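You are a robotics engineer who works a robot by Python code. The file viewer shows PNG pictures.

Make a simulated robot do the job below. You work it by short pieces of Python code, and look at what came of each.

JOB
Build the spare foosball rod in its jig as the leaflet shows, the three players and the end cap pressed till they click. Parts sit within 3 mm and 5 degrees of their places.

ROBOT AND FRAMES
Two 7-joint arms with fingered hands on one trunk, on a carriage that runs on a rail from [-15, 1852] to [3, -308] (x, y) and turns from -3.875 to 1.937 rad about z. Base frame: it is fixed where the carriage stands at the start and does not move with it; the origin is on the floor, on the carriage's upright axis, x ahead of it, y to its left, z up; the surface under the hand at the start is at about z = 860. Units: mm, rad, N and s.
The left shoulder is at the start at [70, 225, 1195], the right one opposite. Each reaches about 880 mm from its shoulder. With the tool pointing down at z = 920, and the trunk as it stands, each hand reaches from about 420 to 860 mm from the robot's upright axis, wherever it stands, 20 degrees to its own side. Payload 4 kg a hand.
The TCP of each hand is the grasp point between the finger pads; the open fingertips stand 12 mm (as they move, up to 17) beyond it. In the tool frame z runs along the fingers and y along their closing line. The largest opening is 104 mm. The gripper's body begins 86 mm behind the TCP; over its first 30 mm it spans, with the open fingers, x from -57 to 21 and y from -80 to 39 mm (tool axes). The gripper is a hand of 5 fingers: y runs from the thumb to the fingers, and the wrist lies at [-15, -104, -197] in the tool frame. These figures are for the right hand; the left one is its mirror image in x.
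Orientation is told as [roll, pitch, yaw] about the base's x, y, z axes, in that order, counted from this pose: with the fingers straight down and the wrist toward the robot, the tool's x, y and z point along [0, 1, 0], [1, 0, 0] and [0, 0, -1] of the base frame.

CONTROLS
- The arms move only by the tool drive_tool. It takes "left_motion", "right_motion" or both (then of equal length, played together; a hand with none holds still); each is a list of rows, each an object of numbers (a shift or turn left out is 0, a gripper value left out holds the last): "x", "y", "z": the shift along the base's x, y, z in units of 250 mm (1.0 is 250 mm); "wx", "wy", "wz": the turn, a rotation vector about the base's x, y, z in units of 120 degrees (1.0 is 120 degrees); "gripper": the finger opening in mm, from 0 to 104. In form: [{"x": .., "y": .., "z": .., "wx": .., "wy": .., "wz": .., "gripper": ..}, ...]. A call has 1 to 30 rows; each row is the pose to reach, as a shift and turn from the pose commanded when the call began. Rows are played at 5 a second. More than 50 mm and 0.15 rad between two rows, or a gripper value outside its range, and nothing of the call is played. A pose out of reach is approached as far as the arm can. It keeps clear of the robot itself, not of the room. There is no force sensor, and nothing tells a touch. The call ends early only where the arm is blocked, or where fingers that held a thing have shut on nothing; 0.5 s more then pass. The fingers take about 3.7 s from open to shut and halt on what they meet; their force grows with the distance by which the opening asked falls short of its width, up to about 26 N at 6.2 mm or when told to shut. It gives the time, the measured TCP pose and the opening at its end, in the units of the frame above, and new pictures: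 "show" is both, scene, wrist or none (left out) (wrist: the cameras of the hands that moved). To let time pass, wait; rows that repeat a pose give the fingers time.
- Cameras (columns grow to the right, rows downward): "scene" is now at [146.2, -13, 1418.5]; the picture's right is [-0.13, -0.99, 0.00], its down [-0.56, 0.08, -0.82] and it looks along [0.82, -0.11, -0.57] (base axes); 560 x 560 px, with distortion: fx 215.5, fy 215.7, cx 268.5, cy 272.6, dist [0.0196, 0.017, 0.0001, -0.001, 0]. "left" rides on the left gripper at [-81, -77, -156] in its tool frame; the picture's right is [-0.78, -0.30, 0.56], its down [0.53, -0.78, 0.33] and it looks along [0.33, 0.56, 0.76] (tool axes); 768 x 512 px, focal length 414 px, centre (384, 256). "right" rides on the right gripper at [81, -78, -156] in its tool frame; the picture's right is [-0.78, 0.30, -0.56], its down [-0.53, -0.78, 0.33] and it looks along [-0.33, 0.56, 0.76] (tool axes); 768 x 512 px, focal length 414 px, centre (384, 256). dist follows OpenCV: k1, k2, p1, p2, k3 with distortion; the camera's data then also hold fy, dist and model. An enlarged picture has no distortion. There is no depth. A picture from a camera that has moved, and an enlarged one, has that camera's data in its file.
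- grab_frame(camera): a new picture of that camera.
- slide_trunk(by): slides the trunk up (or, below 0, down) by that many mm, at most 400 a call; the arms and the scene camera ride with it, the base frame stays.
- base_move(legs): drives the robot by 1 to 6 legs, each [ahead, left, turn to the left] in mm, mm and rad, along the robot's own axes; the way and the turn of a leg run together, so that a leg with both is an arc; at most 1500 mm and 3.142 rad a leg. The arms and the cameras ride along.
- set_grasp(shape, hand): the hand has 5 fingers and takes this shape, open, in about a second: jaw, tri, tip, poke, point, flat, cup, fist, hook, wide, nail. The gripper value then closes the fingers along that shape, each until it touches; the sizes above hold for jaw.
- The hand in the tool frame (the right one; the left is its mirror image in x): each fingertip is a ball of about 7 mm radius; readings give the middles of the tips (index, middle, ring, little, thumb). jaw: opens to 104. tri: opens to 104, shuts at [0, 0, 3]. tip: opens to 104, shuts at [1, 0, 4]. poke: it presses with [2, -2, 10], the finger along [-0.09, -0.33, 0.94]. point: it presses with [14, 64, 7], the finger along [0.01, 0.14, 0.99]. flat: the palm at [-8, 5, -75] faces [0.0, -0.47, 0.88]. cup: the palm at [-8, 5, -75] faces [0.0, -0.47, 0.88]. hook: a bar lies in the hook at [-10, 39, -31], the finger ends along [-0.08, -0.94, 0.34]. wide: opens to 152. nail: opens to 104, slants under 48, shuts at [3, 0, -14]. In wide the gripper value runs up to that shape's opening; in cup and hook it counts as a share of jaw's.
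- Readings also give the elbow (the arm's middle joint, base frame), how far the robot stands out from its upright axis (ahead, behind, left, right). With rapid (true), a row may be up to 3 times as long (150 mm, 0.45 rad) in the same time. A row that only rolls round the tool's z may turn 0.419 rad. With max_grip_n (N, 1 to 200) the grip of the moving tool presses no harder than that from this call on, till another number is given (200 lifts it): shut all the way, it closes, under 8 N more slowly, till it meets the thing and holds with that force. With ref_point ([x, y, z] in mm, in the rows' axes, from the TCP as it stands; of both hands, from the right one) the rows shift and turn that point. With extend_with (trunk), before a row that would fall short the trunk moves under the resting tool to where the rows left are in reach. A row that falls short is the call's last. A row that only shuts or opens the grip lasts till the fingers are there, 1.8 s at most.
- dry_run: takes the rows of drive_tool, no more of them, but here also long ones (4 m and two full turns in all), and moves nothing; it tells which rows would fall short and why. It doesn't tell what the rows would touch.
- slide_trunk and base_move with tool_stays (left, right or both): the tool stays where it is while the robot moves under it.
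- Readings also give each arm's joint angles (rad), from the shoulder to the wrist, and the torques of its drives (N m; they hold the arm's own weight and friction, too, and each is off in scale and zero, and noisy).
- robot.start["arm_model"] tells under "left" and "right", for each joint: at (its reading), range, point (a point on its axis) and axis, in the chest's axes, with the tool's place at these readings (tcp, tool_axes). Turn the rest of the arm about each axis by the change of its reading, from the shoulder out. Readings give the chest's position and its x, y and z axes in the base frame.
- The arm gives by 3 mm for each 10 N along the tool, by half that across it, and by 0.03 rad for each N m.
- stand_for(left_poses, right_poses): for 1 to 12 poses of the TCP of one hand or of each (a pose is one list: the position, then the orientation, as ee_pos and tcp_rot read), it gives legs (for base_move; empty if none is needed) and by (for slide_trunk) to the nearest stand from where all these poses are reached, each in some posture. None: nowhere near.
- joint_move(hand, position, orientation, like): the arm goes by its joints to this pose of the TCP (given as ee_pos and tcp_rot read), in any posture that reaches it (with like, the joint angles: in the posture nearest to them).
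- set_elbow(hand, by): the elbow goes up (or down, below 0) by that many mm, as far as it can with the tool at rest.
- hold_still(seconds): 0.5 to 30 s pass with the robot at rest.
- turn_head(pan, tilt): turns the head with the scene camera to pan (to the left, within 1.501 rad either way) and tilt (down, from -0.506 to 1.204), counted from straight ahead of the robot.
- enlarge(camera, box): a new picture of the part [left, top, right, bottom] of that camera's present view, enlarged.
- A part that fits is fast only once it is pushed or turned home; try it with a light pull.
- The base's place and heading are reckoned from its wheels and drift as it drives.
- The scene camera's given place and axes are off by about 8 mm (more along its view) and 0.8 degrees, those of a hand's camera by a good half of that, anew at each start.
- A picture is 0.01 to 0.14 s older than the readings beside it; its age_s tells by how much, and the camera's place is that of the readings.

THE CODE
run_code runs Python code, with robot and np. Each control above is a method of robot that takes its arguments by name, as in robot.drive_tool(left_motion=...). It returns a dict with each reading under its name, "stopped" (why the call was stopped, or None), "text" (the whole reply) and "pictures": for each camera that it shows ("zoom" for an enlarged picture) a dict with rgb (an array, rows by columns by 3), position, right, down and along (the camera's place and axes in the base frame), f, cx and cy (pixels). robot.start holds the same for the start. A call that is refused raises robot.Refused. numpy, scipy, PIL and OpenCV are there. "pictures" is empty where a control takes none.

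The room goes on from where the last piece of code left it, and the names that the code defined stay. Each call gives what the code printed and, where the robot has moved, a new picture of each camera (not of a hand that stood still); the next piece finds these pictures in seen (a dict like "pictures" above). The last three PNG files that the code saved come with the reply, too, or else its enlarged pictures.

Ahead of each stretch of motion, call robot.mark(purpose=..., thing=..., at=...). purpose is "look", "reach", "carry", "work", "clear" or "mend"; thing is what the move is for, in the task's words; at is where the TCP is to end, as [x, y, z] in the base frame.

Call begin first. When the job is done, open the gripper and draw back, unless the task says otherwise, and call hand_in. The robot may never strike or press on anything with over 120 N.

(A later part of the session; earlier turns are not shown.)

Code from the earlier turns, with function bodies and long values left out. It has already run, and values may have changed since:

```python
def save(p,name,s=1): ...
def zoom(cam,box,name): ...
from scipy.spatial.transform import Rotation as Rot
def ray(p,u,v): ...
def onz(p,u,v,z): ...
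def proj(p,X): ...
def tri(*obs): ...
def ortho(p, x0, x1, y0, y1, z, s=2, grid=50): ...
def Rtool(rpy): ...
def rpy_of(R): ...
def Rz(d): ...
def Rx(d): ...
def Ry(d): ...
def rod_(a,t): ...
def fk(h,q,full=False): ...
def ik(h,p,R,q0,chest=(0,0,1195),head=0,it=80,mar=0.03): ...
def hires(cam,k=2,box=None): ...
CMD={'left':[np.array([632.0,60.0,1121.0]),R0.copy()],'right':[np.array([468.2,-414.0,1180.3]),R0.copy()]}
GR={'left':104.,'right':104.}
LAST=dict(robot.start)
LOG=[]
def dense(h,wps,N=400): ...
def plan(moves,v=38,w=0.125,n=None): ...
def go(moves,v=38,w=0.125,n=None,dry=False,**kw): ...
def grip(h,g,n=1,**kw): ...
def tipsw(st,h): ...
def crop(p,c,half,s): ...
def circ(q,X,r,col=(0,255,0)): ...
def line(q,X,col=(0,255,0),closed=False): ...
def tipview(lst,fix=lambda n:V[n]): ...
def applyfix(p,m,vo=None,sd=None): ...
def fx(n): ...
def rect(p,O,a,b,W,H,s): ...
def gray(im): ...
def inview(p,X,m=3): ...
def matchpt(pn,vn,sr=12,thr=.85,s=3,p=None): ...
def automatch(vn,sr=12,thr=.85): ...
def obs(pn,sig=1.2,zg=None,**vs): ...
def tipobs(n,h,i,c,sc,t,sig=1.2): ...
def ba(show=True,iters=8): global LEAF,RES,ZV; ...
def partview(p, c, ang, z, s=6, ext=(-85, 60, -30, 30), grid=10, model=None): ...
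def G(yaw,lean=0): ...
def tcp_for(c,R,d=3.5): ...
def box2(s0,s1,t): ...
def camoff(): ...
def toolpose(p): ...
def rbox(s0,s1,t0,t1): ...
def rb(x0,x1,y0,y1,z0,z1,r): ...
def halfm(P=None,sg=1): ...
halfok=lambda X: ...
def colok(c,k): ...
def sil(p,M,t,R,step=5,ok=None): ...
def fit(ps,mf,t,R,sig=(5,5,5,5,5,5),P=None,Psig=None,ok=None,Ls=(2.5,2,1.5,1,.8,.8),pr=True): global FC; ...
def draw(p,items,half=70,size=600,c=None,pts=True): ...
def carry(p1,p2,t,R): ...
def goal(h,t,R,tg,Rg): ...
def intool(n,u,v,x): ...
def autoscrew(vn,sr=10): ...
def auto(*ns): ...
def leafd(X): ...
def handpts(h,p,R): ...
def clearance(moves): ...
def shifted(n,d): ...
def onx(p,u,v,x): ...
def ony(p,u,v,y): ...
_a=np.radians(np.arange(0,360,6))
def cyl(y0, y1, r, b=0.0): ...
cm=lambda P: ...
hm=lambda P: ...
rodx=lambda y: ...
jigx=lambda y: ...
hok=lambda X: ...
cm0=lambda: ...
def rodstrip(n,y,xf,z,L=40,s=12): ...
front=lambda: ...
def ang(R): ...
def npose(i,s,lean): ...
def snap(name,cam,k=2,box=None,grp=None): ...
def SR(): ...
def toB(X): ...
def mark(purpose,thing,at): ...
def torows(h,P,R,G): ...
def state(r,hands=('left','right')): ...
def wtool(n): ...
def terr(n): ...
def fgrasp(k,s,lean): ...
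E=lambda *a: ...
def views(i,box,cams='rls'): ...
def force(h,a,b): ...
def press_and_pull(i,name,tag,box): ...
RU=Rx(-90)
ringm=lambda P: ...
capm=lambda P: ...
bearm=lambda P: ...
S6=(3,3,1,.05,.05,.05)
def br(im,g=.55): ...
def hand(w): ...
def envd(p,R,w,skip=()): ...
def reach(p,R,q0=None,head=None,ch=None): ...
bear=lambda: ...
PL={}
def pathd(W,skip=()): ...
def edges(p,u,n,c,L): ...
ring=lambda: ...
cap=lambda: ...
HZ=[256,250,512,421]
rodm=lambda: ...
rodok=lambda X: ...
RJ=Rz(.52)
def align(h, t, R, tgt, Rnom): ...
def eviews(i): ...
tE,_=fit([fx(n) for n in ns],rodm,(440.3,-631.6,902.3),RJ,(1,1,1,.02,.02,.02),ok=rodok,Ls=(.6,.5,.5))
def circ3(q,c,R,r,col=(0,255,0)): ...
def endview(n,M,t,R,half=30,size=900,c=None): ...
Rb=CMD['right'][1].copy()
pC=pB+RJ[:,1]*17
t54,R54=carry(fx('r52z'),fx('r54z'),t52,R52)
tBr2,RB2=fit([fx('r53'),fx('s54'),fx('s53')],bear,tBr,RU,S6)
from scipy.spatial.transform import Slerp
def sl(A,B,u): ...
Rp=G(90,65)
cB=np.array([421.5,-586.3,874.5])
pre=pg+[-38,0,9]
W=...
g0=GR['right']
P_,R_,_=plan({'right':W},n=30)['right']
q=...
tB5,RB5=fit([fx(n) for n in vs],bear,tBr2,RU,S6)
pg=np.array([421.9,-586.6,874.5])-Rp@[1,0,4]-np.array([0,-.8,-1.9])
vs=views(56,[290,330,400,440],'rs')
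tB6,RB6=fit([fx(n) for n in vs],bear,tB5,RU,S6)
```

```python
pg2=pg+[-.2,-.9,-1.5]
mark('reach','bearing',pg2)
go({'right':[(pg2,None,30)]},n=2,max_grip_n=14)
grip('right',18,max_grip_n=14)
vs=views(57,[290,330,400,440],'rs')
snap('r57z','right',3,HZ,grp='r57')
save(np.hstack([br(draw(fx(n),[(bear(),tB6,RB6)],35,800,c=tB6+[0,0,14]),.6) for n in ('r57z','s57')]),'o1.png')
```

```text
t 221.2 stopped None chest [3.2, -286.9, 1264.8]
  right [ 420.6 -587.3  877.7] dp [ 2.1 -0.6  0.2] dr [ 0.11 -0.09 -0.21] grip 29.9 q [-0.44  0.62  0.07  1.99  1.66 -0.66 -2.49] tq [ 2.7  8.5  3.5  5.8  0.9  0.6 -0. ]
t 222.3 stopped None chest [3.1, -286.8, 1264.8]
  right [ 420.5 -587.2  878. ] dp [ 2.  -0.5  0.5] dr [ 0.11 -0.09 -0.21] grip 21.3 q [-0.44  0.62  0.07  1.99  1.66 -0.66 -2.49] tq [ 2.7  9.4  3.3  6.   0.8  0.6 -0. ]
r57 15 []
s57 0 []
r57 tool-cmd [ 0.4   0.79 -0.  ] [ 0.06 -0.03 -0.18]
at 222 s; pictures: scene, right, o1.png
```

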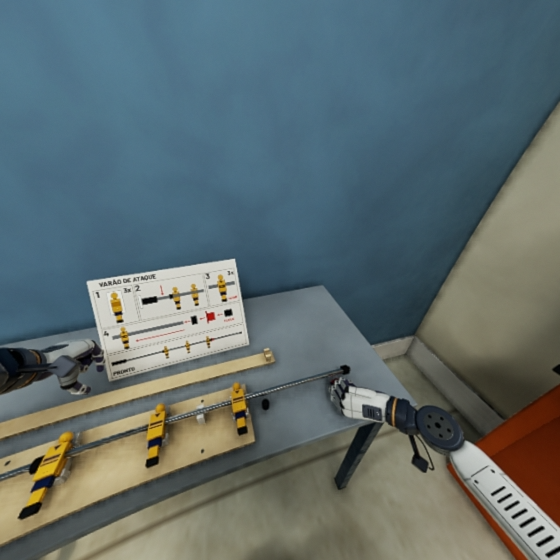

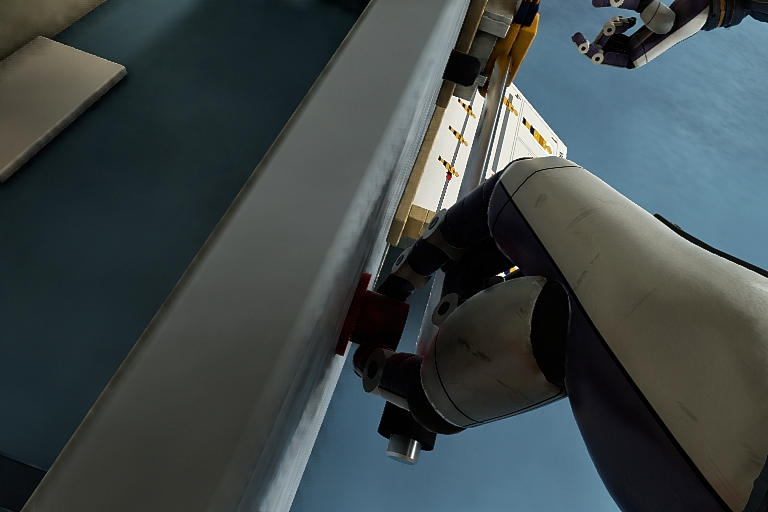

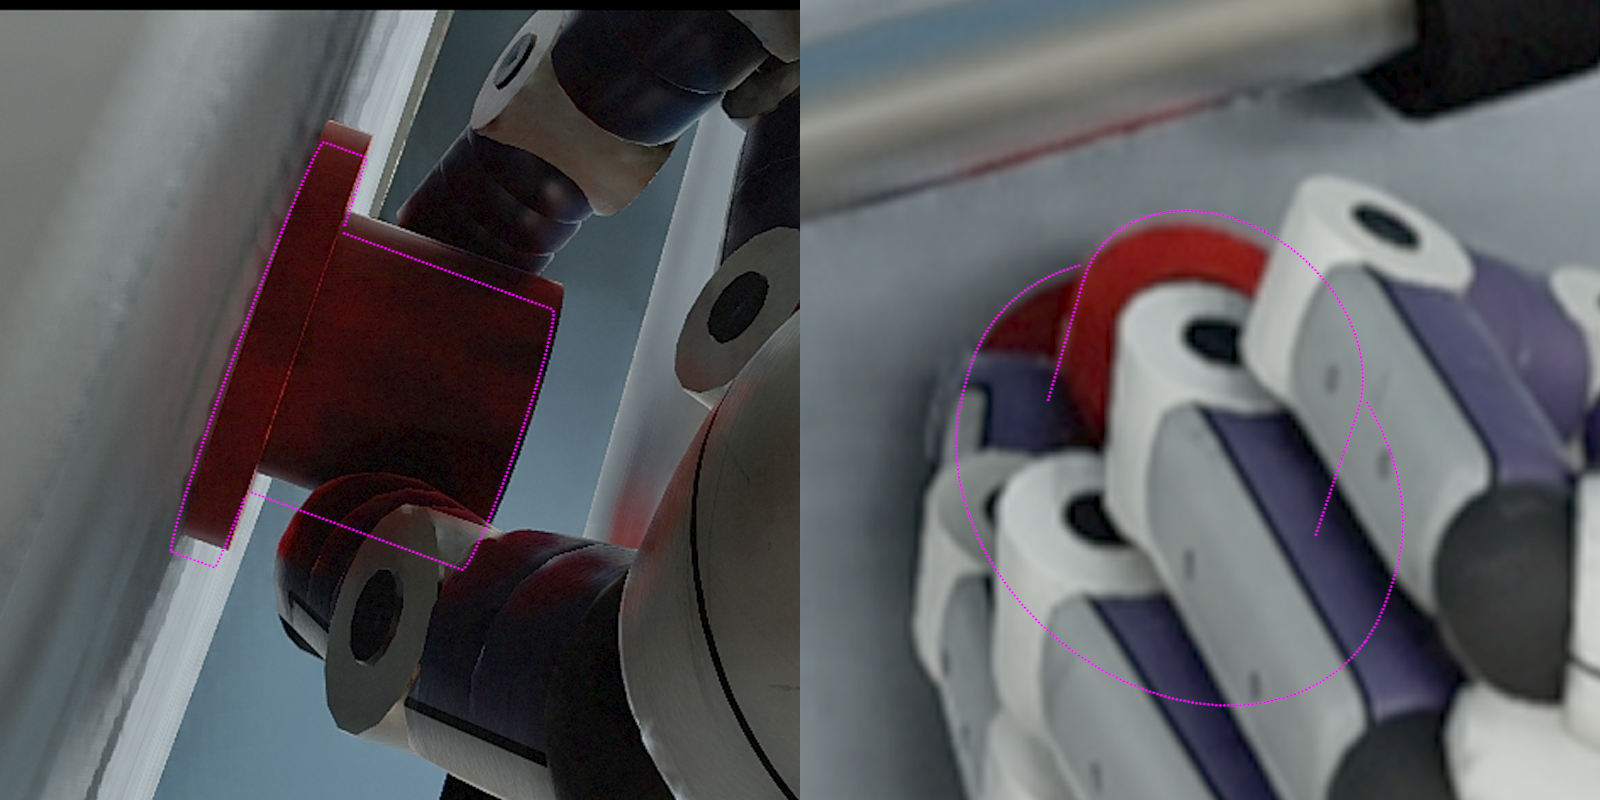

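```python
t57=np.array([420.6,-585.0,859.9]);R57=RU.copy()
Rt=G(.5,-25);pT,RT=align('right',t57,R57,tE-RJ[:,1]*7,Rt);print(pT)
pc=CMD['right'][0].copy()
W=[(pc+[-6,0,6],Rp,None),(pc+[-26,-6,18],sl(Rp,RT,.08),None),(np.array([390,-628,912.]),sl(Rp,RT,.45),None),(np.array([412,-660,912.]),sl(Rp,RT,.85),None),(pT+[-2,-5,1],RT,None),(pT,RT,None)]
def partd(W,t,R,pts):
    Rc=CMD['right'][1];loc=(t+pts@R.T-CMD['right'][0])@Rc
    P_,R_,_=plan({'right':W},n=30)['right'];q=None
    for p,r in zip(P_,R_):
        X=p+loc@r.T;rr=np.hypot(X[:,0]-jigx(X[:,1])+.4,X[:,2]-902.5)
        drod=np.hypot(np.maximum(rr-7,0),np.maximum(-632-X[:,1],0)).min()
        db=[np.hypot(np.maximum(rr-r_,0),np.maximum(np.maximum(a-X[:,1],X[:,1]-b),0)).min().round(1) for a,b,r_ in ONROD]
        q,m,el=reach(p,r,q);print(p.round(),'rod %.1f'%drod,db,'tab %.1f'%(X[:,2].min()-859.3),envd(p,r,24,SK),m,(p+r@[86,-86,-167]).round())
a=np.linspace(0,2*np.pi,24,endpoint=False);cyl=lambda r,y:np.c_[r*np.cos(a),np.full(24,y),r*np.sin(a)]
ONROD=[(-625,-608,12.5)];SK=('bear',)
partd(W,t57,R57,np.vstack([cyl(19,0),cyl(19,-4),cyl(12,-14),cyl(12,-24)]))
go({'right':W},dry=True)
```

```text
[ 438.524 -656.064  904.589]
[ 416. -587.  880.] rod 11.5 [np.float64(16.0)] tab 3.3 (np.float64(6.2), 'bump') 0.51 [ 228. -673.  873.]
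[ 410. -587.  885.] rod 11.9 [np.float64(17.0)] tab 8.2 (np.float64(7.8), 'bump') 0.48 [ 222. -672.  878.]
[ 401. -589.  890.] rod 18.4 [np.float64(20.6)] tab 12.6 (np.float64(16.3), 'bump') 0.45 [ 210. -668.  887.]
[ 394. -591.  894.] rod 24.6 [np.float64(23.8)] tab 15.3 (np.float64(24.3), 'bump') 0.41 [ 200. -662.  896.]
[ 392. -594.  897.] rod 25.7 [np.float64(23.3)] tab 17.1 (np.float64(26.6), 'bump') 0.40 [ 196. -657.  904.]
[ 392. -597.  900.] rod 26.0 [np.float64(22.4)] tab 18.8 (np.float64(27.0), 'rod') 0.38 [ 193. -652.  912.]
[ 391. -601.  902.] rod 26.4 [np.float64(21.7)] tab 20.5 (np.float64(26.6), 'rod') 0.37 [ 191. -647.  921.]
[ 391. -605.  905.] rod 26.8 [np.float64(21.5)] tab 21.9 (np.float64(26.2), 'rod') 0.36 [ 189. -643.  931.]
[ 391. -609.  907.] rod 26.8 [np.float64(21.8)] tab 23.2 (np.float64(24.5), 'bump') 0.35 [ 189. -638.  941.]
[ 390. -613.  908.] rod 26.9 [np.float64(22.0)] tab 24.3 (np.float64(21.9), 'bump') 0.34 [ 189. -634.  951.]
[ 390. -617.  910.] rod 27.1 [np.float64(21.6)] tab 25.2 (np.float64(19.8), 'bump') 0.33 [ 191. -631.  962.]
[ 390. -621.  911.] rod 27.2 [np.float64(21.7)] tab 25.8 (np.float64(18.5), 'bump') 0.33 [ 193. -628.  973.]
[ 390. -625.  912.] rod 27.2 [np.float64(21.7)] tab 26.2 (np.float64(17.7), 'bump') 0.33 [ 196. -626.  983.]
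[ 390. -628.  912.] rod 27.4 [np.float64(21.9)] tab 26.1 (np.float64(17.0), 'bump') 0.33 [ 200. -625.  993.]
[ 390. -632.  912.] rod 27.1 [np.float64(21.6)] tab 26.0 (np.float64(16.0), 'bump') 0.34 [ 205. -624. 1002.]
[ 391. -636.  912.] rod 26.3 [np.float64(20.8)] tab 26.0 (np.float64(14.5), 'bump') 0.35 [ 211. -624. 1011.]
[ 393. -640.  912.] rod 24.7 [np.float64(19.2)] tab 26.1 (np.float64(12.2), 'bump') 0.36 [ 218. -624. 1021.]
[ 395. -644.  912.] rod 22.5 [np.float64(17.2)] tab 26.3 (np.float64(10.7), 'bump') 0.37 [ 226. -625. 1030.]
[ 397. -648.  912.] rod 20.0 [np.float64(15.8)] tab 26.5 (np.float64(10.6), 'bump') 0.39 [ 235. -627. 1039.]
[ 399. -651.  912.] rod 17.5 [np.float64(13.9)] tab 26.8 (np.float64(11.8), 'bump') 0.40 [ 245. -629. 1048.]
[ 402. -655.  912.] rod 15.1 [np.float64(12.7)] tab 27.2 (np.float64(14.5), 'bump') 0.42 [ 256. -632. 1056.]
[ 405. -657.  912.] rod 12.3 [np.float64(12.7)] tab 27.7 (np.float64(14.6), 'rod') 0.44 [ 267. -634. 1064.]
[ 408. -659.  912.] rod 10.2 [np.float64(13.1)] tab 28.3 (np.float64(14.6), 'rod') 0.47 [ 278. -637. 1071.]
[ 412. -660.  912.] rod 8.9 [np.float64(14.1)] tab 28.9 (np.float64(14.5), 'rod') 0.49 [ 290. -640. 1078.]
[ 416. -660.  912.] rod 8.5 [np.float64(14.7)] tab 29.2 (np.float64(14.0), 'rod') 0.51 [ 303. -643. 1084.]
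[ 422. -661.  910.] rod 9.4 [np.float64(16.1)] tab 28.6 (np.float64(14.1), 'rod') 0.55 [ 320. -647. 1089.]
[ 428. -661.  908.] rod 10.7 [np.float64(17.4)] tab 27.5 (np.float64(15.4), 'rod') 0.58 [ 336. -651. 1093.]
[ 434. -661.  906.] rod 13.4 [np.float64(18.3)] tab 26.0 (np.float64(17.7), 'rod') 0.61 [ 348. -654. 1094.]
[ 437. -659.  905.] rod 14.5 [np.float64(17.5)] tab 24.8 (np.float64(17.8), 'rod') 0.62 [ 351. -653. 1093.]
[ 439. -656.  905.] rod 13.5 [np.float64(14.8)] tab 24.2 (np.float64(15.5), 'rod') 0.61 [ 352. -649. 1092.]
22 rows; every row is in reach
right fingertips at the last pose, as now bent (base frame): [[456.0, -652.0, 902.0], [436.0, -685.0, 949.0], [433.0, -704.0, 949.0], [432.0, -716.0, 950.0], [423.0, -654.0, 903.0]]
at 222 s; pictures: scene
```

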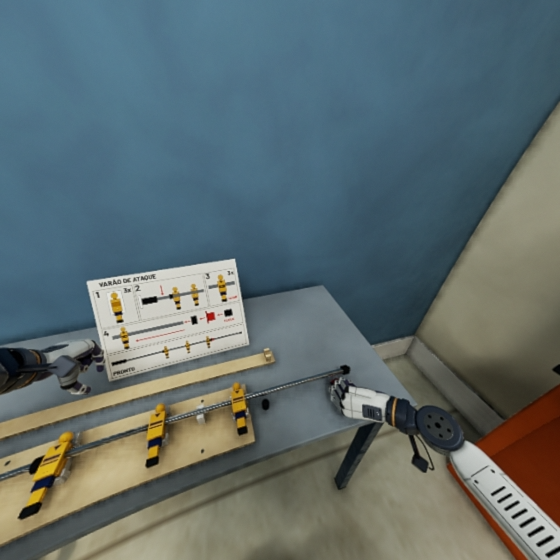

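```python
W=[(pc+[-6,0,5],Rp,None),(pc+[-28,-6,18],sl(Rp,RT,.08),None),(np.array([386,-632,912.]),sl(Rp,RT,.45),None),(np.array([410,-666,912.]),sl(Rp,RT,.85),None),(pT+[-2,-8,1],RT,None),(pT,RT,None)]
mark('carry','bearing',pT)
go({'right':W})
vs=eviews(58)
t,R=carry(fx('r57z'),fx('r58z'),t57,R57);print(t)
t58,R58=fit([fx(n) for n in vs],bear,t,R,(3,3,3,5,.1,5),Ls=(2,1.5,1,.8,.6,.5))
print(R58[:,1])
save(np.hstack([endview(n,bear(),t58,R58,35) for n in vs]),'o1.png')
```

```text
t 227.4 stopped None chest [3.2, -286.9, 1264.6]
  right [ 439.2 -656.2  902.9] dp [ 0.6 -0.1 -1.7] dr [-0.02 -0.29 -0.11] grip 19.6 q [-0.08  0.7   0.15  1.9   1.12 -1.17  0.11] tq [ 6.7 14.   4.5  5.5  0.6  1.3 -0.1]
r58 0 []
s58 55 ['scr3', 'scr4']
r58 tool-cmd [-0.24  0.46 -1.19] [ 0.04 -0.29 -0.23]
[ 439.088 -637.988  901.733]
Traceback (most recent call last):
  File "code23", line 47, in fit
    t_,R_,M=un(x);C=[]
            ~~^^^
  File "code23", line 45, in un
    def un(x): return t0+x[:3],Rot.from_rotvec(np.radians(x[3:6])).as_matrix()@R,(mf() if P is None else mf(P+x[6:]))
                                                                                  ~~^^
  File "code73", line 3, in <lambda>
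    ring=lambda:ringm(PR);cap=lambda:capm(PP);bear=lambda:bearm(PB)
                                                          ~~~~~^^^^
  File "code69", line 7, in <lambda>
    bearm=lambda P:[(cyl(-P[0],-P[2],P[1]),'r'),(cyl(-P[2],0,P[3]),'r')]
                     ~~~^^^^^^^^^^^^^^^^^^
TypeError: <lambda>() takes 2 positional arguments but 3 were given
at 227 s; pictures: scene, right, 777_zoom.png, 778_zoom.png, 779_zoom.png
```

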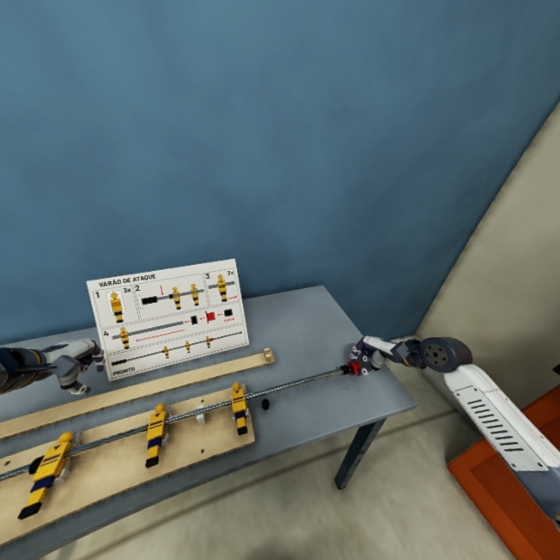

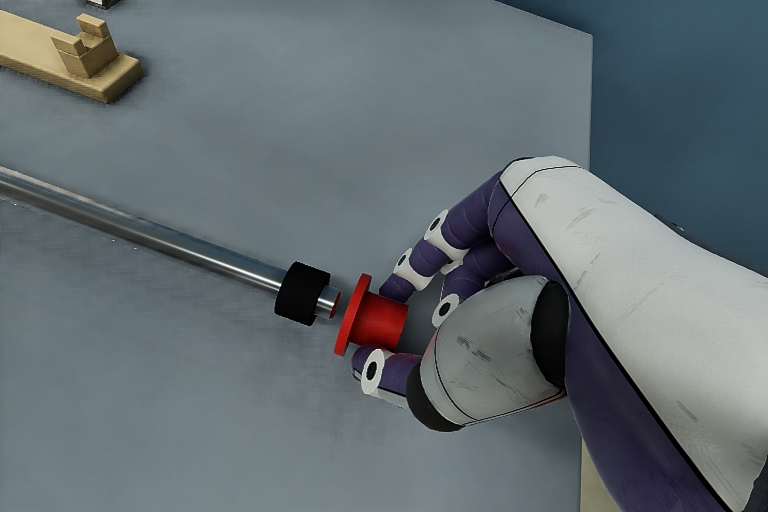

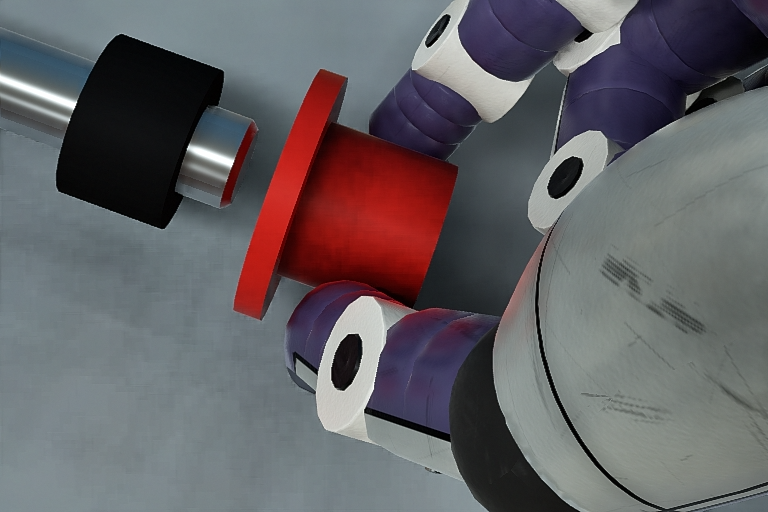

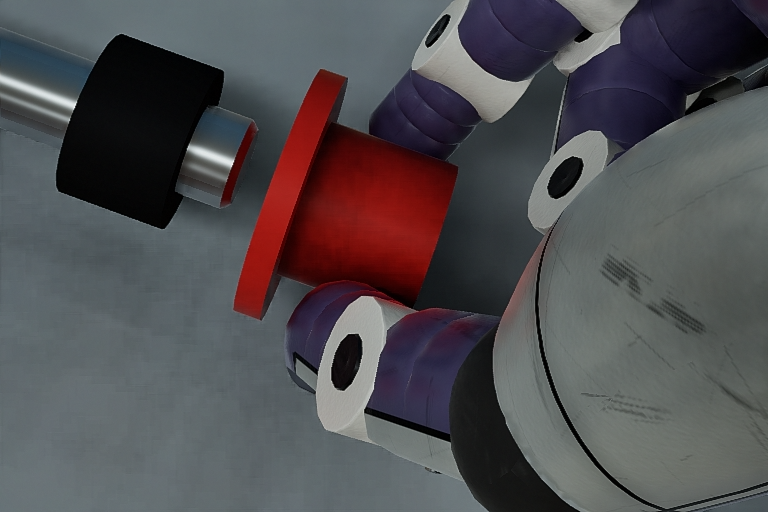

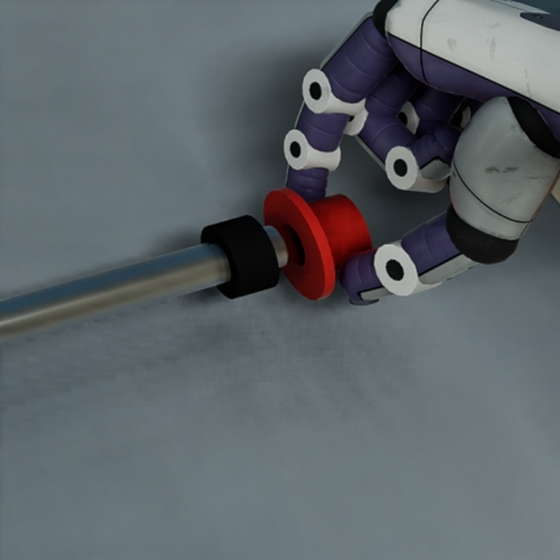

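```python
import linecache,re
def cyl(y0,y1,r,b=0.):
    rings=[(y0,r),(y1,r)] if not b else [(y+k*b*(1-np.sin(a)),r-b*(1-np.cos(a))) for y,k in((y0,1),(y1,-1)) for a in np.radians([0,30,60,90])]
    return np.vstack([np.c_[q*np.cos(_a),np.full(len(_a),y),q*np.sin(_a)] for y,q in rings])
ps=[fx(n) for n in vs]
t58,R58=fit(ps,bear,t,R,(3,3,3,5,.1,5),Ls=(2,1.5,1,.8,.6,.5));print(R58[:,1])
tU,RU_=fit(ps,ring,t54,RJ,(3,3,3,.3,.1,.3),Ls=(2,1.5,1,.8,.6,.5))
tE8,RE8=fit(ps,rodm,tE,RJ,(2,2,2,.2,.1,.2),ok=lambda X:(X[:,1]<5)|((X[:,1]>33)&(X[:,1]<55)),Ls=(1.5,1,.8,.6,.5))
def endview2(n,M,t,R,tE_,half=35,size=900,extra=()):
    p=fx(n);c=tE_+[0,-6,0];k=p['f']/((c-p['position'])@p['along']);hp=int(half*k);q=crop(p,proj(p,c),hp,size/2/hp);q['rgb']=br(draw(p,[(M,t,R),(rodm(),tE_,RJ),*extra],half,size,c=c),.6)
    circ3(q,tE_,RJ,6,(255,255,0));circ3(q,t,R,7.3);return q['rgb']
save(np.hstack([endview2(n,bear(),t58,R58,tE8,extra=[(ring(),tU,RU_)]) for n in vs]),'o1.png')
```

```text
pos [ 439.09 -637.8   901.  ] rpy [-62.09  89.01 -61.48] sd [0.17 0.14 0.31 0.53 0.1  0.36] n 141 rms 0.4
[-0.011  1.    -0.015]
pos [ 439.87 -607.67  901.17] rpy [ 0.1  -0.    0.55] sd [0.13 0.08 0.23 0.28 0.1  0.27] n 119 rms 0.39
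pos [ 439.69 -631.28  902.34] rpy [-0.02  0.    0.56] sd [0.23 0.15 0.44 0.19 0.1  0.17] n 70 rms 0.57
at 227 s; pictures: o1.png
```

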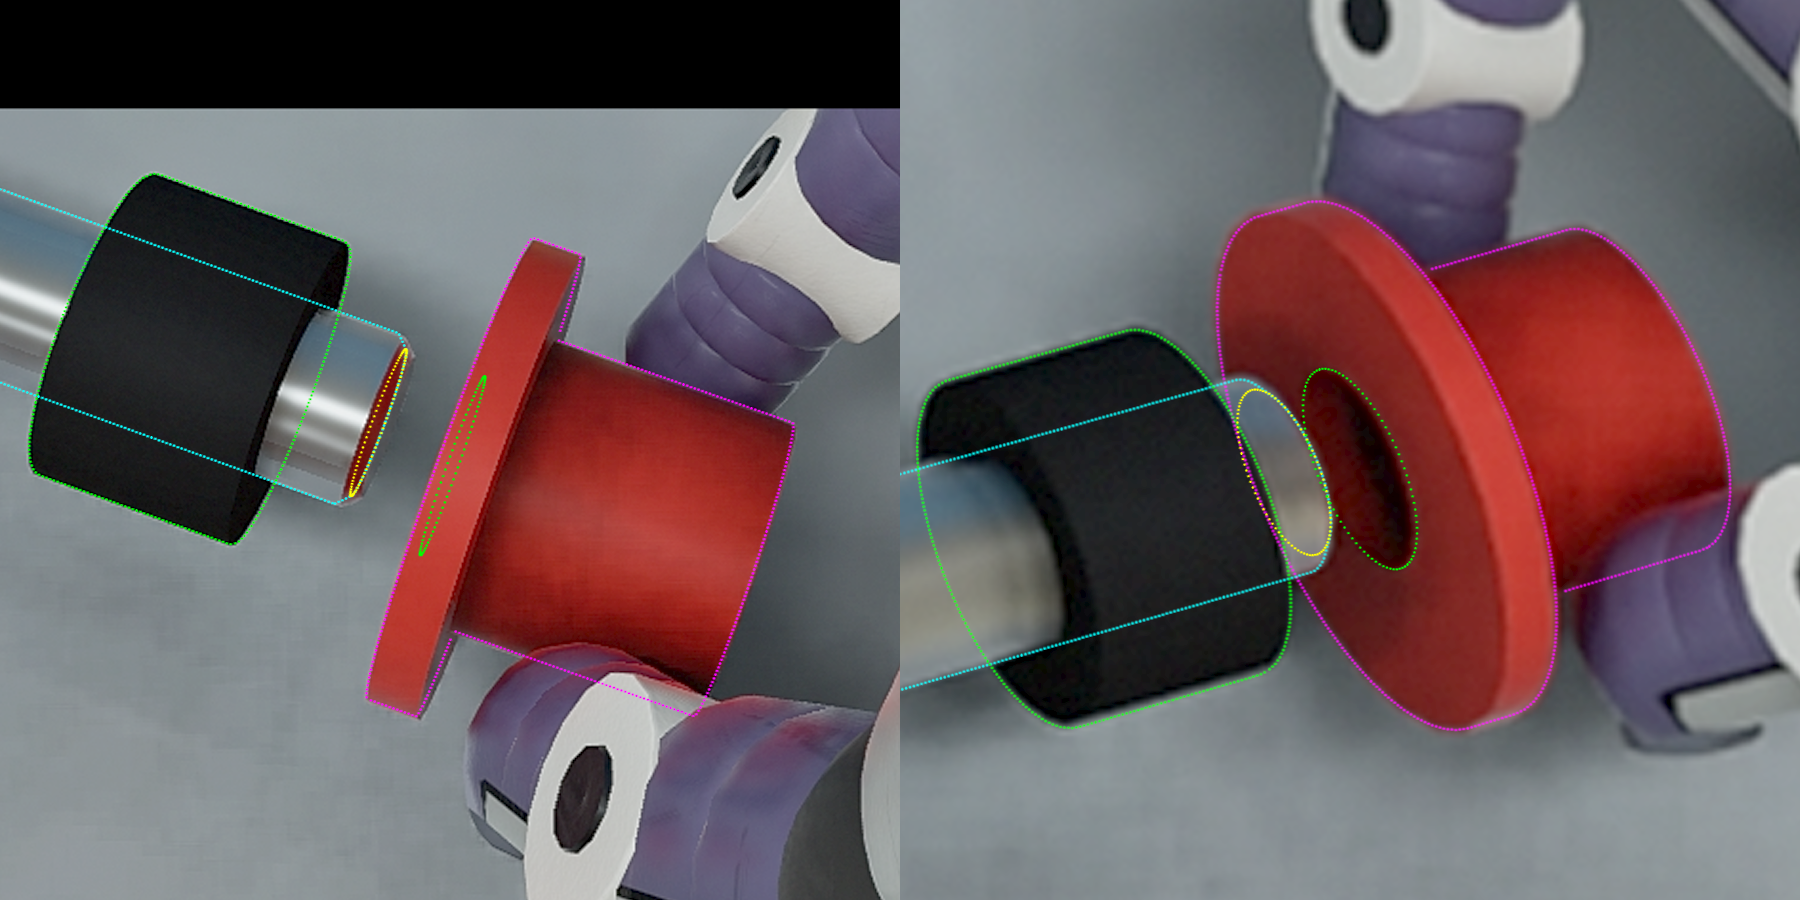

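```python
pT,RT=align('right',t58,R58,np.array([440.0,-633.6,901.5]),CMD['right'][1]);print(pT-CMD['right'][0])
mark('carry','bearing',pT)
go({'right':[(pT,RT,None)]},n=3)
vs=eviews(59);ps=[fx(n) for n in vs]
t,R=carry(fx('r58z'),fx('r59z'),t58,R58);print(t)
t59,R59=fit(ps,bear,t,R,(3,3,3,5,.1,5),Ls=(2,1.5,1,.8,.6,.5));print(R59[:,1])
tU,RU_=fit(ps,ring,tU,RJ,(3,3,3,.3,.1,.3),Ls=(2,1.5,1,.8,.6,.5))
tE9=tU-RJ[:,1]*24+[0,0,.3];print(tE9)
save(np.hstack([endview2(n,bear(),t59,R59,tE9,extra=[(ring(),tU,RU_)]) for n in vs]),'o1.png')
```

```text
[0.881 4.149 0.225]
t 228.6 stopped None chest [3.2, -286.9, 1264.6]
  right [ 438.7 -652.6  906.6] dp [-0.7 -0.6  1.8] dr [ 0.02  0.06 -0.03] grip 18.1 q [-0.08  0.7   0.15  1.9   1.13 -1.17  0.12] tq [ 7.3 14.   4.5  5.2  0.5  1.2 -0.1]
r59 0 []
s59 55 ['scr3', 'scr4']
r59 tool-cmd [-0.95 -0.65  0.22] [-0.07 -0.08 -0.04]
[ 439.216 -634.74   902.864]
pos [ 439.83 -634.67  901.82] rpy [-54.82  89.55 -54.12] sd [0.17 0.14 0.31 0.55 0.1  0.37] n 142 rms 0.55
[-0.012  1.    -0.006]
pos [ 440.02 -607.85  900.86] rpy [ 0.07 -0.    0.55] sd [0.13 0.08 0.23 0.28 0.1  0.27] n 118 rms 0.39
[ 440.236 -631.847  901.164]
at 229 s; pictures: scene, right, o1.png
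```

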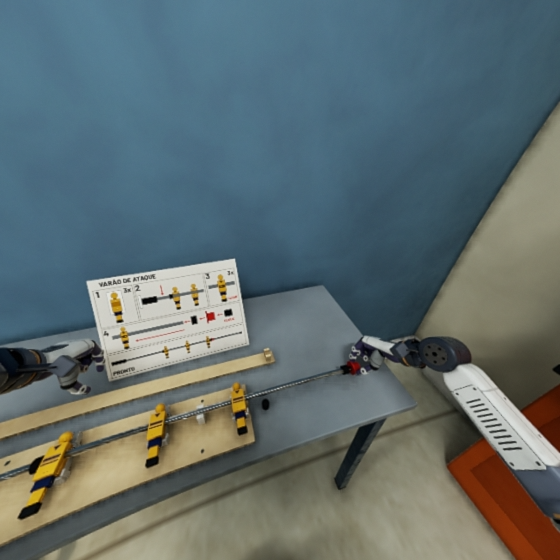

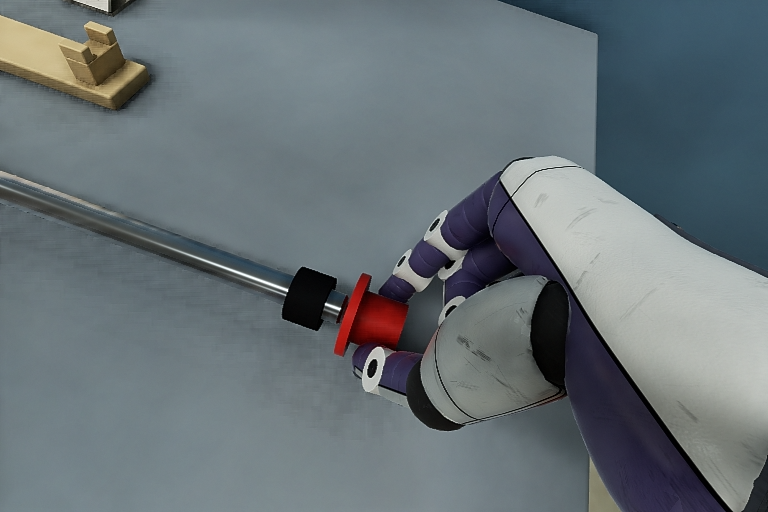

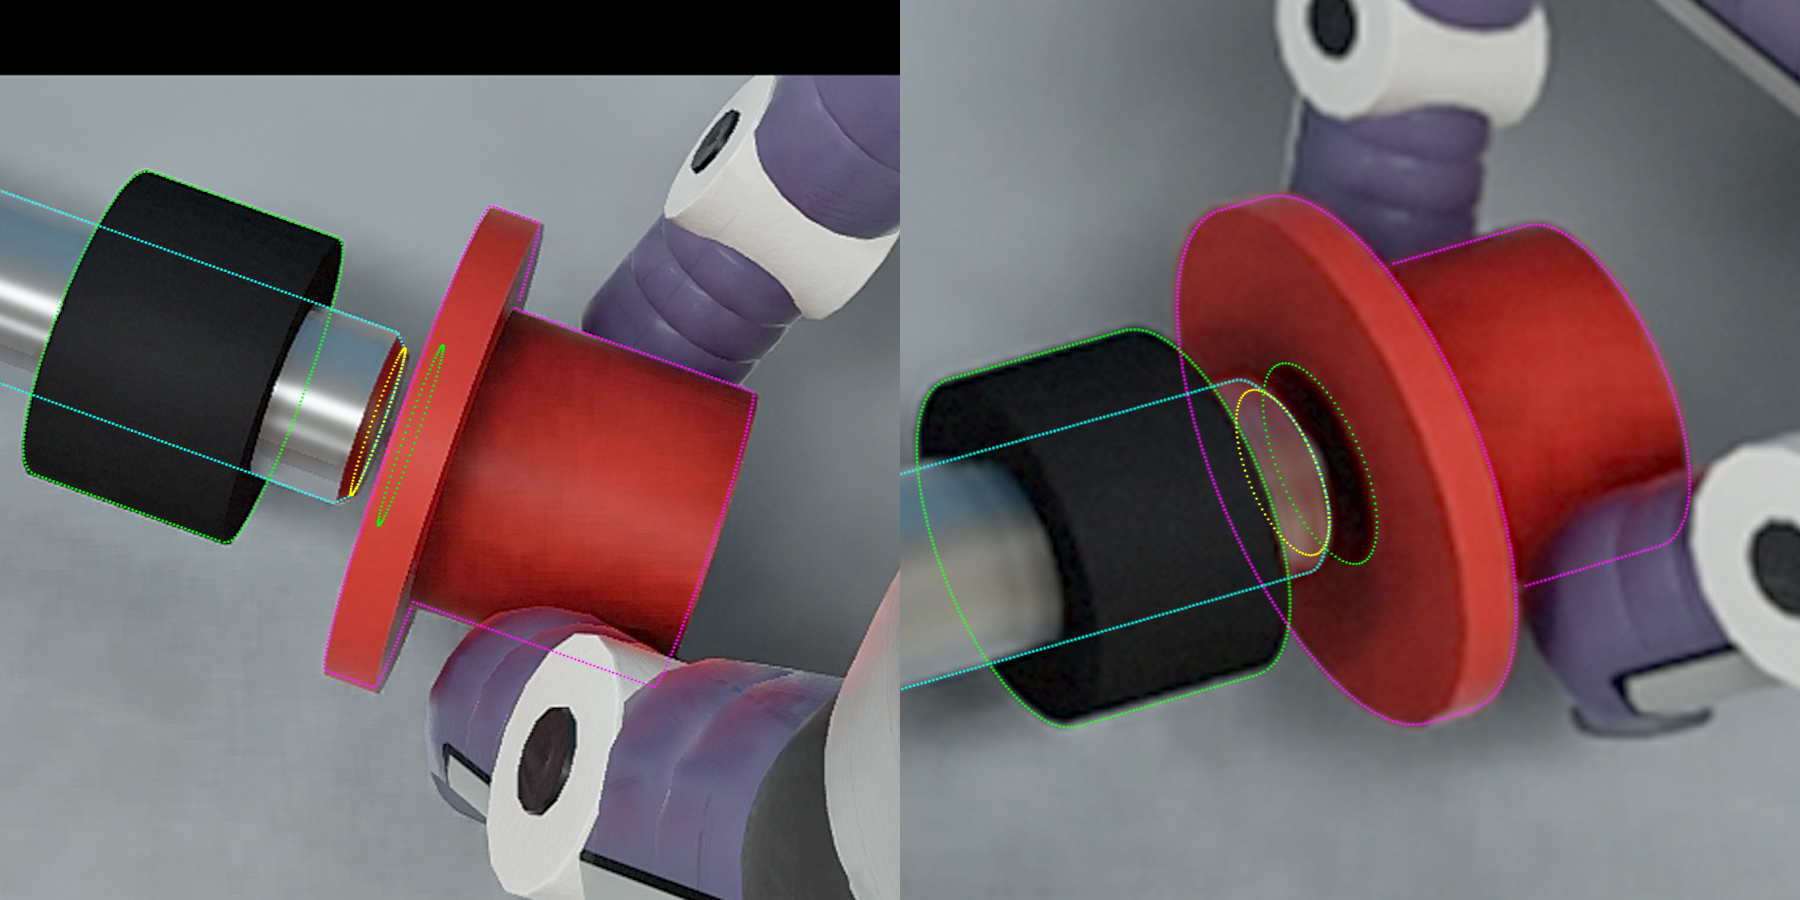

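```python
p0=CMD['right'][0].copy();i0=len(LOG)-1
pA=p0+[.45,2,-.4];pB=pA+RJ[:,1]*9
mark('carry','bearing',pB)
go({'right':[(pA,None,None),(pB,None,None)]},v=2.5)
print(force('right',LOG[i0],LOG[-1]))
vs=eviews(60);ps=[fx(n) for n in vs]
t,R=carry(fx('r59z'),fx('r60z'),t59,R59);print(t)
t60,R60=fit(ps,bear,t,R,(3,3,3,5,.1,5),Ls=(2,1.5,1,.8,.6,.5));print(R60[:,1])
print(LAST['text'])
save(np.hstack([endview2(n,bear(),t60,R60,tE9,extra=[(ring(),tU,RU_)]) for n in vs]),'o1.png')
```

```text
t 230.7 stopped None chest [3.1, -286.9, 1264.6]
  right [ 441.8 -640.3  904.6] dp [2.  0.6 0.2] dr [ 0.02  0.06 -0.03] grip 20.5 q [-0.07  0.69  0.12  1.92  1.1  -1.17  0.14] tq [ 7.3 12.1  4.3  5.2  0.5  1.3 -0.1]
[-1.7 -1.2  1.5]
r60 0 []
s60 55 ['scr3', 'scr4']
r60 tool-cmd [ 0.14  1.21 -0.38] [-0.11  0.07  0.04]
[ 441.236 -621.796  900.799]
pos [ 440.18 -621.96  902.59] rpy [80.76 89.18 82.21] sd [0.15 0.08 0.26 0.35 0.1  0.3 ] n 143 rms 0.42
[-0.025  1.     0.014]
t: 230.7
left_ee_pos: [516.4, -0.0, 1020.0]
left_tcp_rot: [0.002, 0.0, -0.199]
left_grip_width: 32.7
left_shape: tip
left_fingertips: [[0.7, 23.1, 4.3], [9.6, -4.6, -47.6], [25.0, -7.7, -56.3], [37.5, -8.5, -61.7], [0.4, -24.3, 2.7]]
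left_joint angles: [1.138, 1.454, -1.274, 2.182, 1.012, -0.991, 0.784]
left_joint torques: [9.09, 5.36, 7.53, 2.68, -0.23, 0.32, 0.02]
left_elbow: [186.7, 259.0, 1246.9]
right_ee_pos: [441.9, -640.0, 904.6]
right_tcp_rot: [0.452, 0.001, 0.007]
right_grip_width: 20.5
right_shape: tip
right_fingertips: [[0.1, 17.5, 4.2], [-7.5, -4.4, -52.8], [-25.0, -5.9, -60.1], [-37.9, -7.8, -66.3], [-0.1, -17.6, 2.9]]
right_joint angles: [-0.07, 0.689, 0.124, 1.92, 1.1, -1.171, 0.145]
right_joint torques: [7.32, 12.09, 4.3, 5.15, 0.5, 1.26, -0.07]
right_elbow: [25.6, -733.8, 1003.5]
right joints allow a turn about the tool's z of: [2.618, -3.142]
trunk travel left (down, up): [-760.0, 180.0]
robot x, y, heading: [-0.6, -283.3, -0.107]
stands out: [528.0, 400.0, 2356.0, 514.0]
chest position: [3.1, -286.9, 1264.6]
chest axes: [[0.9941, -0.1083, 0.0001], [0.1083, 0.9941, 0.0], [-0.0001, 0.0, 1.0]]
head pan, tilt: [-0.134, 0.602]
at 231 s; pictures: scene, right, o1.png
```

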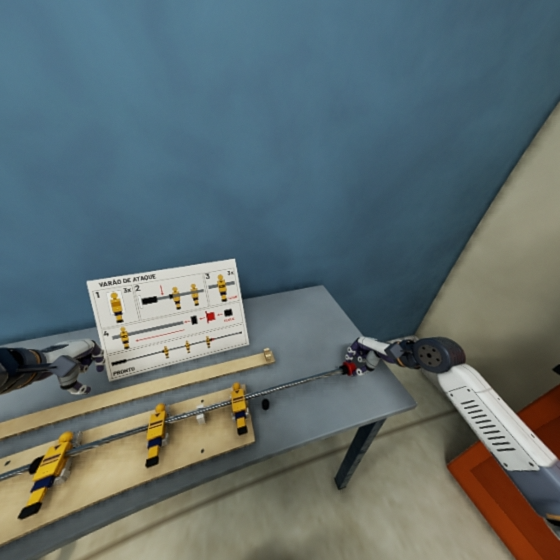

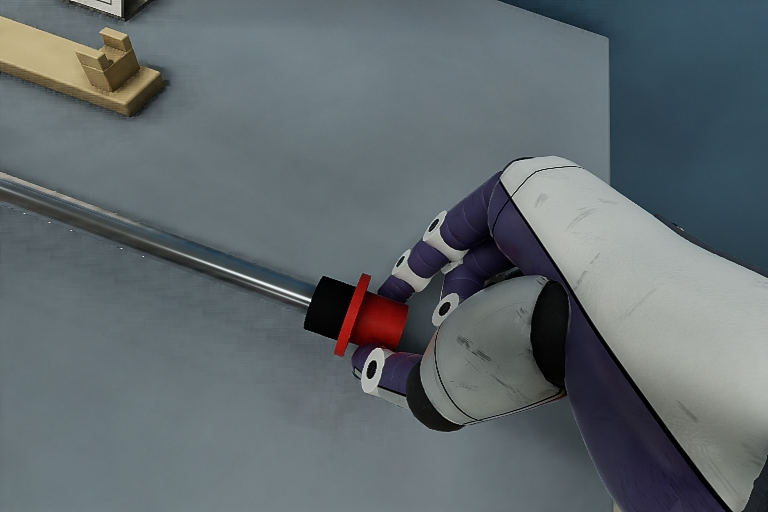

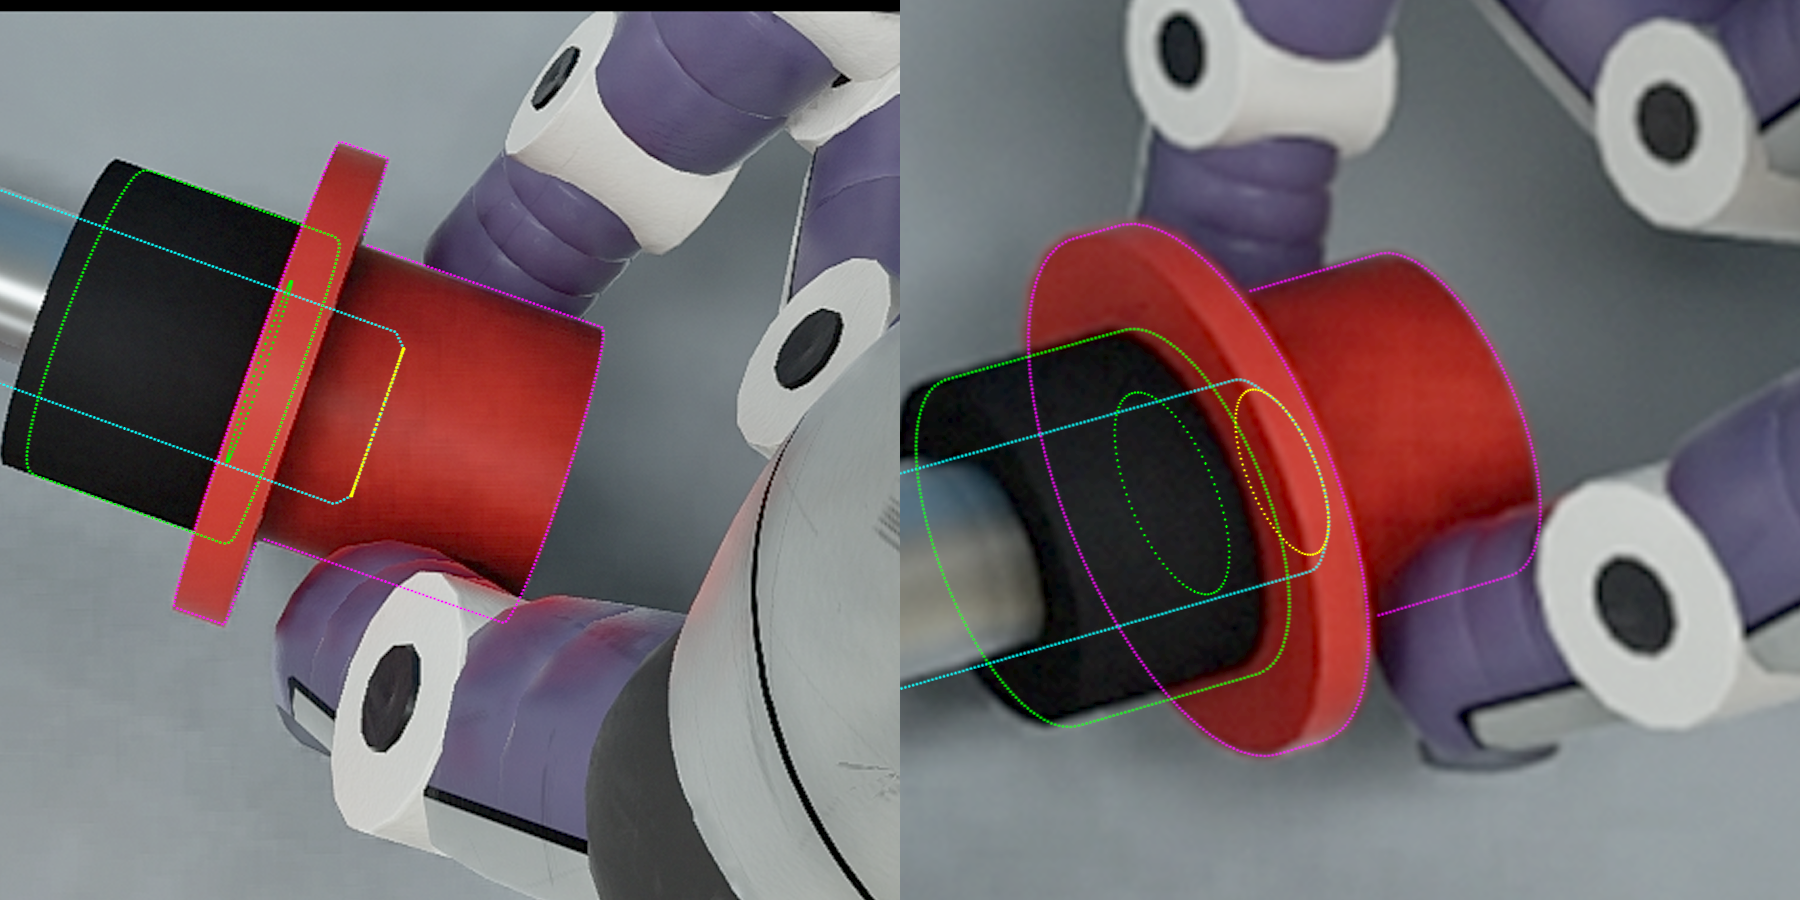

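```python
p0=CMD['right'][0].copy();i0=len(LOG)-1
pA=p0+RJ[:,1]*20+[-.4,0,.1];pB=p0+RJ[:,1]*277+[-.5,0,.4]
mark('carry','bearing',p0+RJ[:,1]*285)
go({'right':[(pA,None,None),(pB,None,None)]},v=16)
print(force('right',LOG[i0],LOG[-1]))
vs=views(61,[180,340,320,470],'rs');snap('r61z','right',3,HZ,grp='r61');ps=[fx('r61z'),fx('s61')]
t,R=carry(fx('r60z'),fx('r61z'),t60,R60);print(t)
t61,R61=fit(ps,bear,t,R,(3,3,3,5,.1,5),Ls=(2,1.5,1,.8,.6,.5));print(R61[:,1])
tU,RU_=fit(ps,ring,t61+RJ[:,1]*16.5,RJ,(3,3,3,.3,.1,.3),Ls=(2,1.5,1,.8,.6,.5))
print(PL[2])
save(np.hstack([br(draw(p,[(bear(),t61,R61),(ring(),tU,RU_)],50,900),.7) for p in (fx('r61'),fx('s61'))]),'o1.png')
```

```text
t 235.7 stopped None chest [3.2, -287.0, 1265.1]
  right [ 437.2 -363.7  905.9] dp [0.5 0.3 1.1] dr [ 0.02  0.06 -0.03] grip 19.0 q [ 0.05  0.22 -0.44  2.16  0.3  -1.33  0.62] tq [ 7.2 -2.   0.9  6.9  0.2  1.6 -0. ]
[-2.  -4.4 -0.9]
r61 3 ['scr3']
s61 3 ['scr3', 'scr4']
r61 tool-cmd [0.37 1.04 0.27] [-0.08 -0.07  0.04]
[ 437.352 -345.131  903.643]
pos [ 437.08 -345.2   904.11] rpy [52.26 89.58 53.07] sd [0.42 0.13 0.78 0.52 0.1  0.38] n 110 rms 0.54
[-0.014  1.     0.006]
pos [ 437.77 -329.15  901.79] rpy [-0.08  0.    0.49] sd [0.31 0.12 0.66 0.29 0.1  0.28] n 97 rms 0.5
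(array([ 435.891, -114.656,  902.203]), array([[ 1.   , -0.008,  0.003],
       [ 0.008,  1.   ,  0.   ],
       [-0.003, -0.   ,  1.   ]]))
at 236 s; pictures: scene, right, o1.png
```

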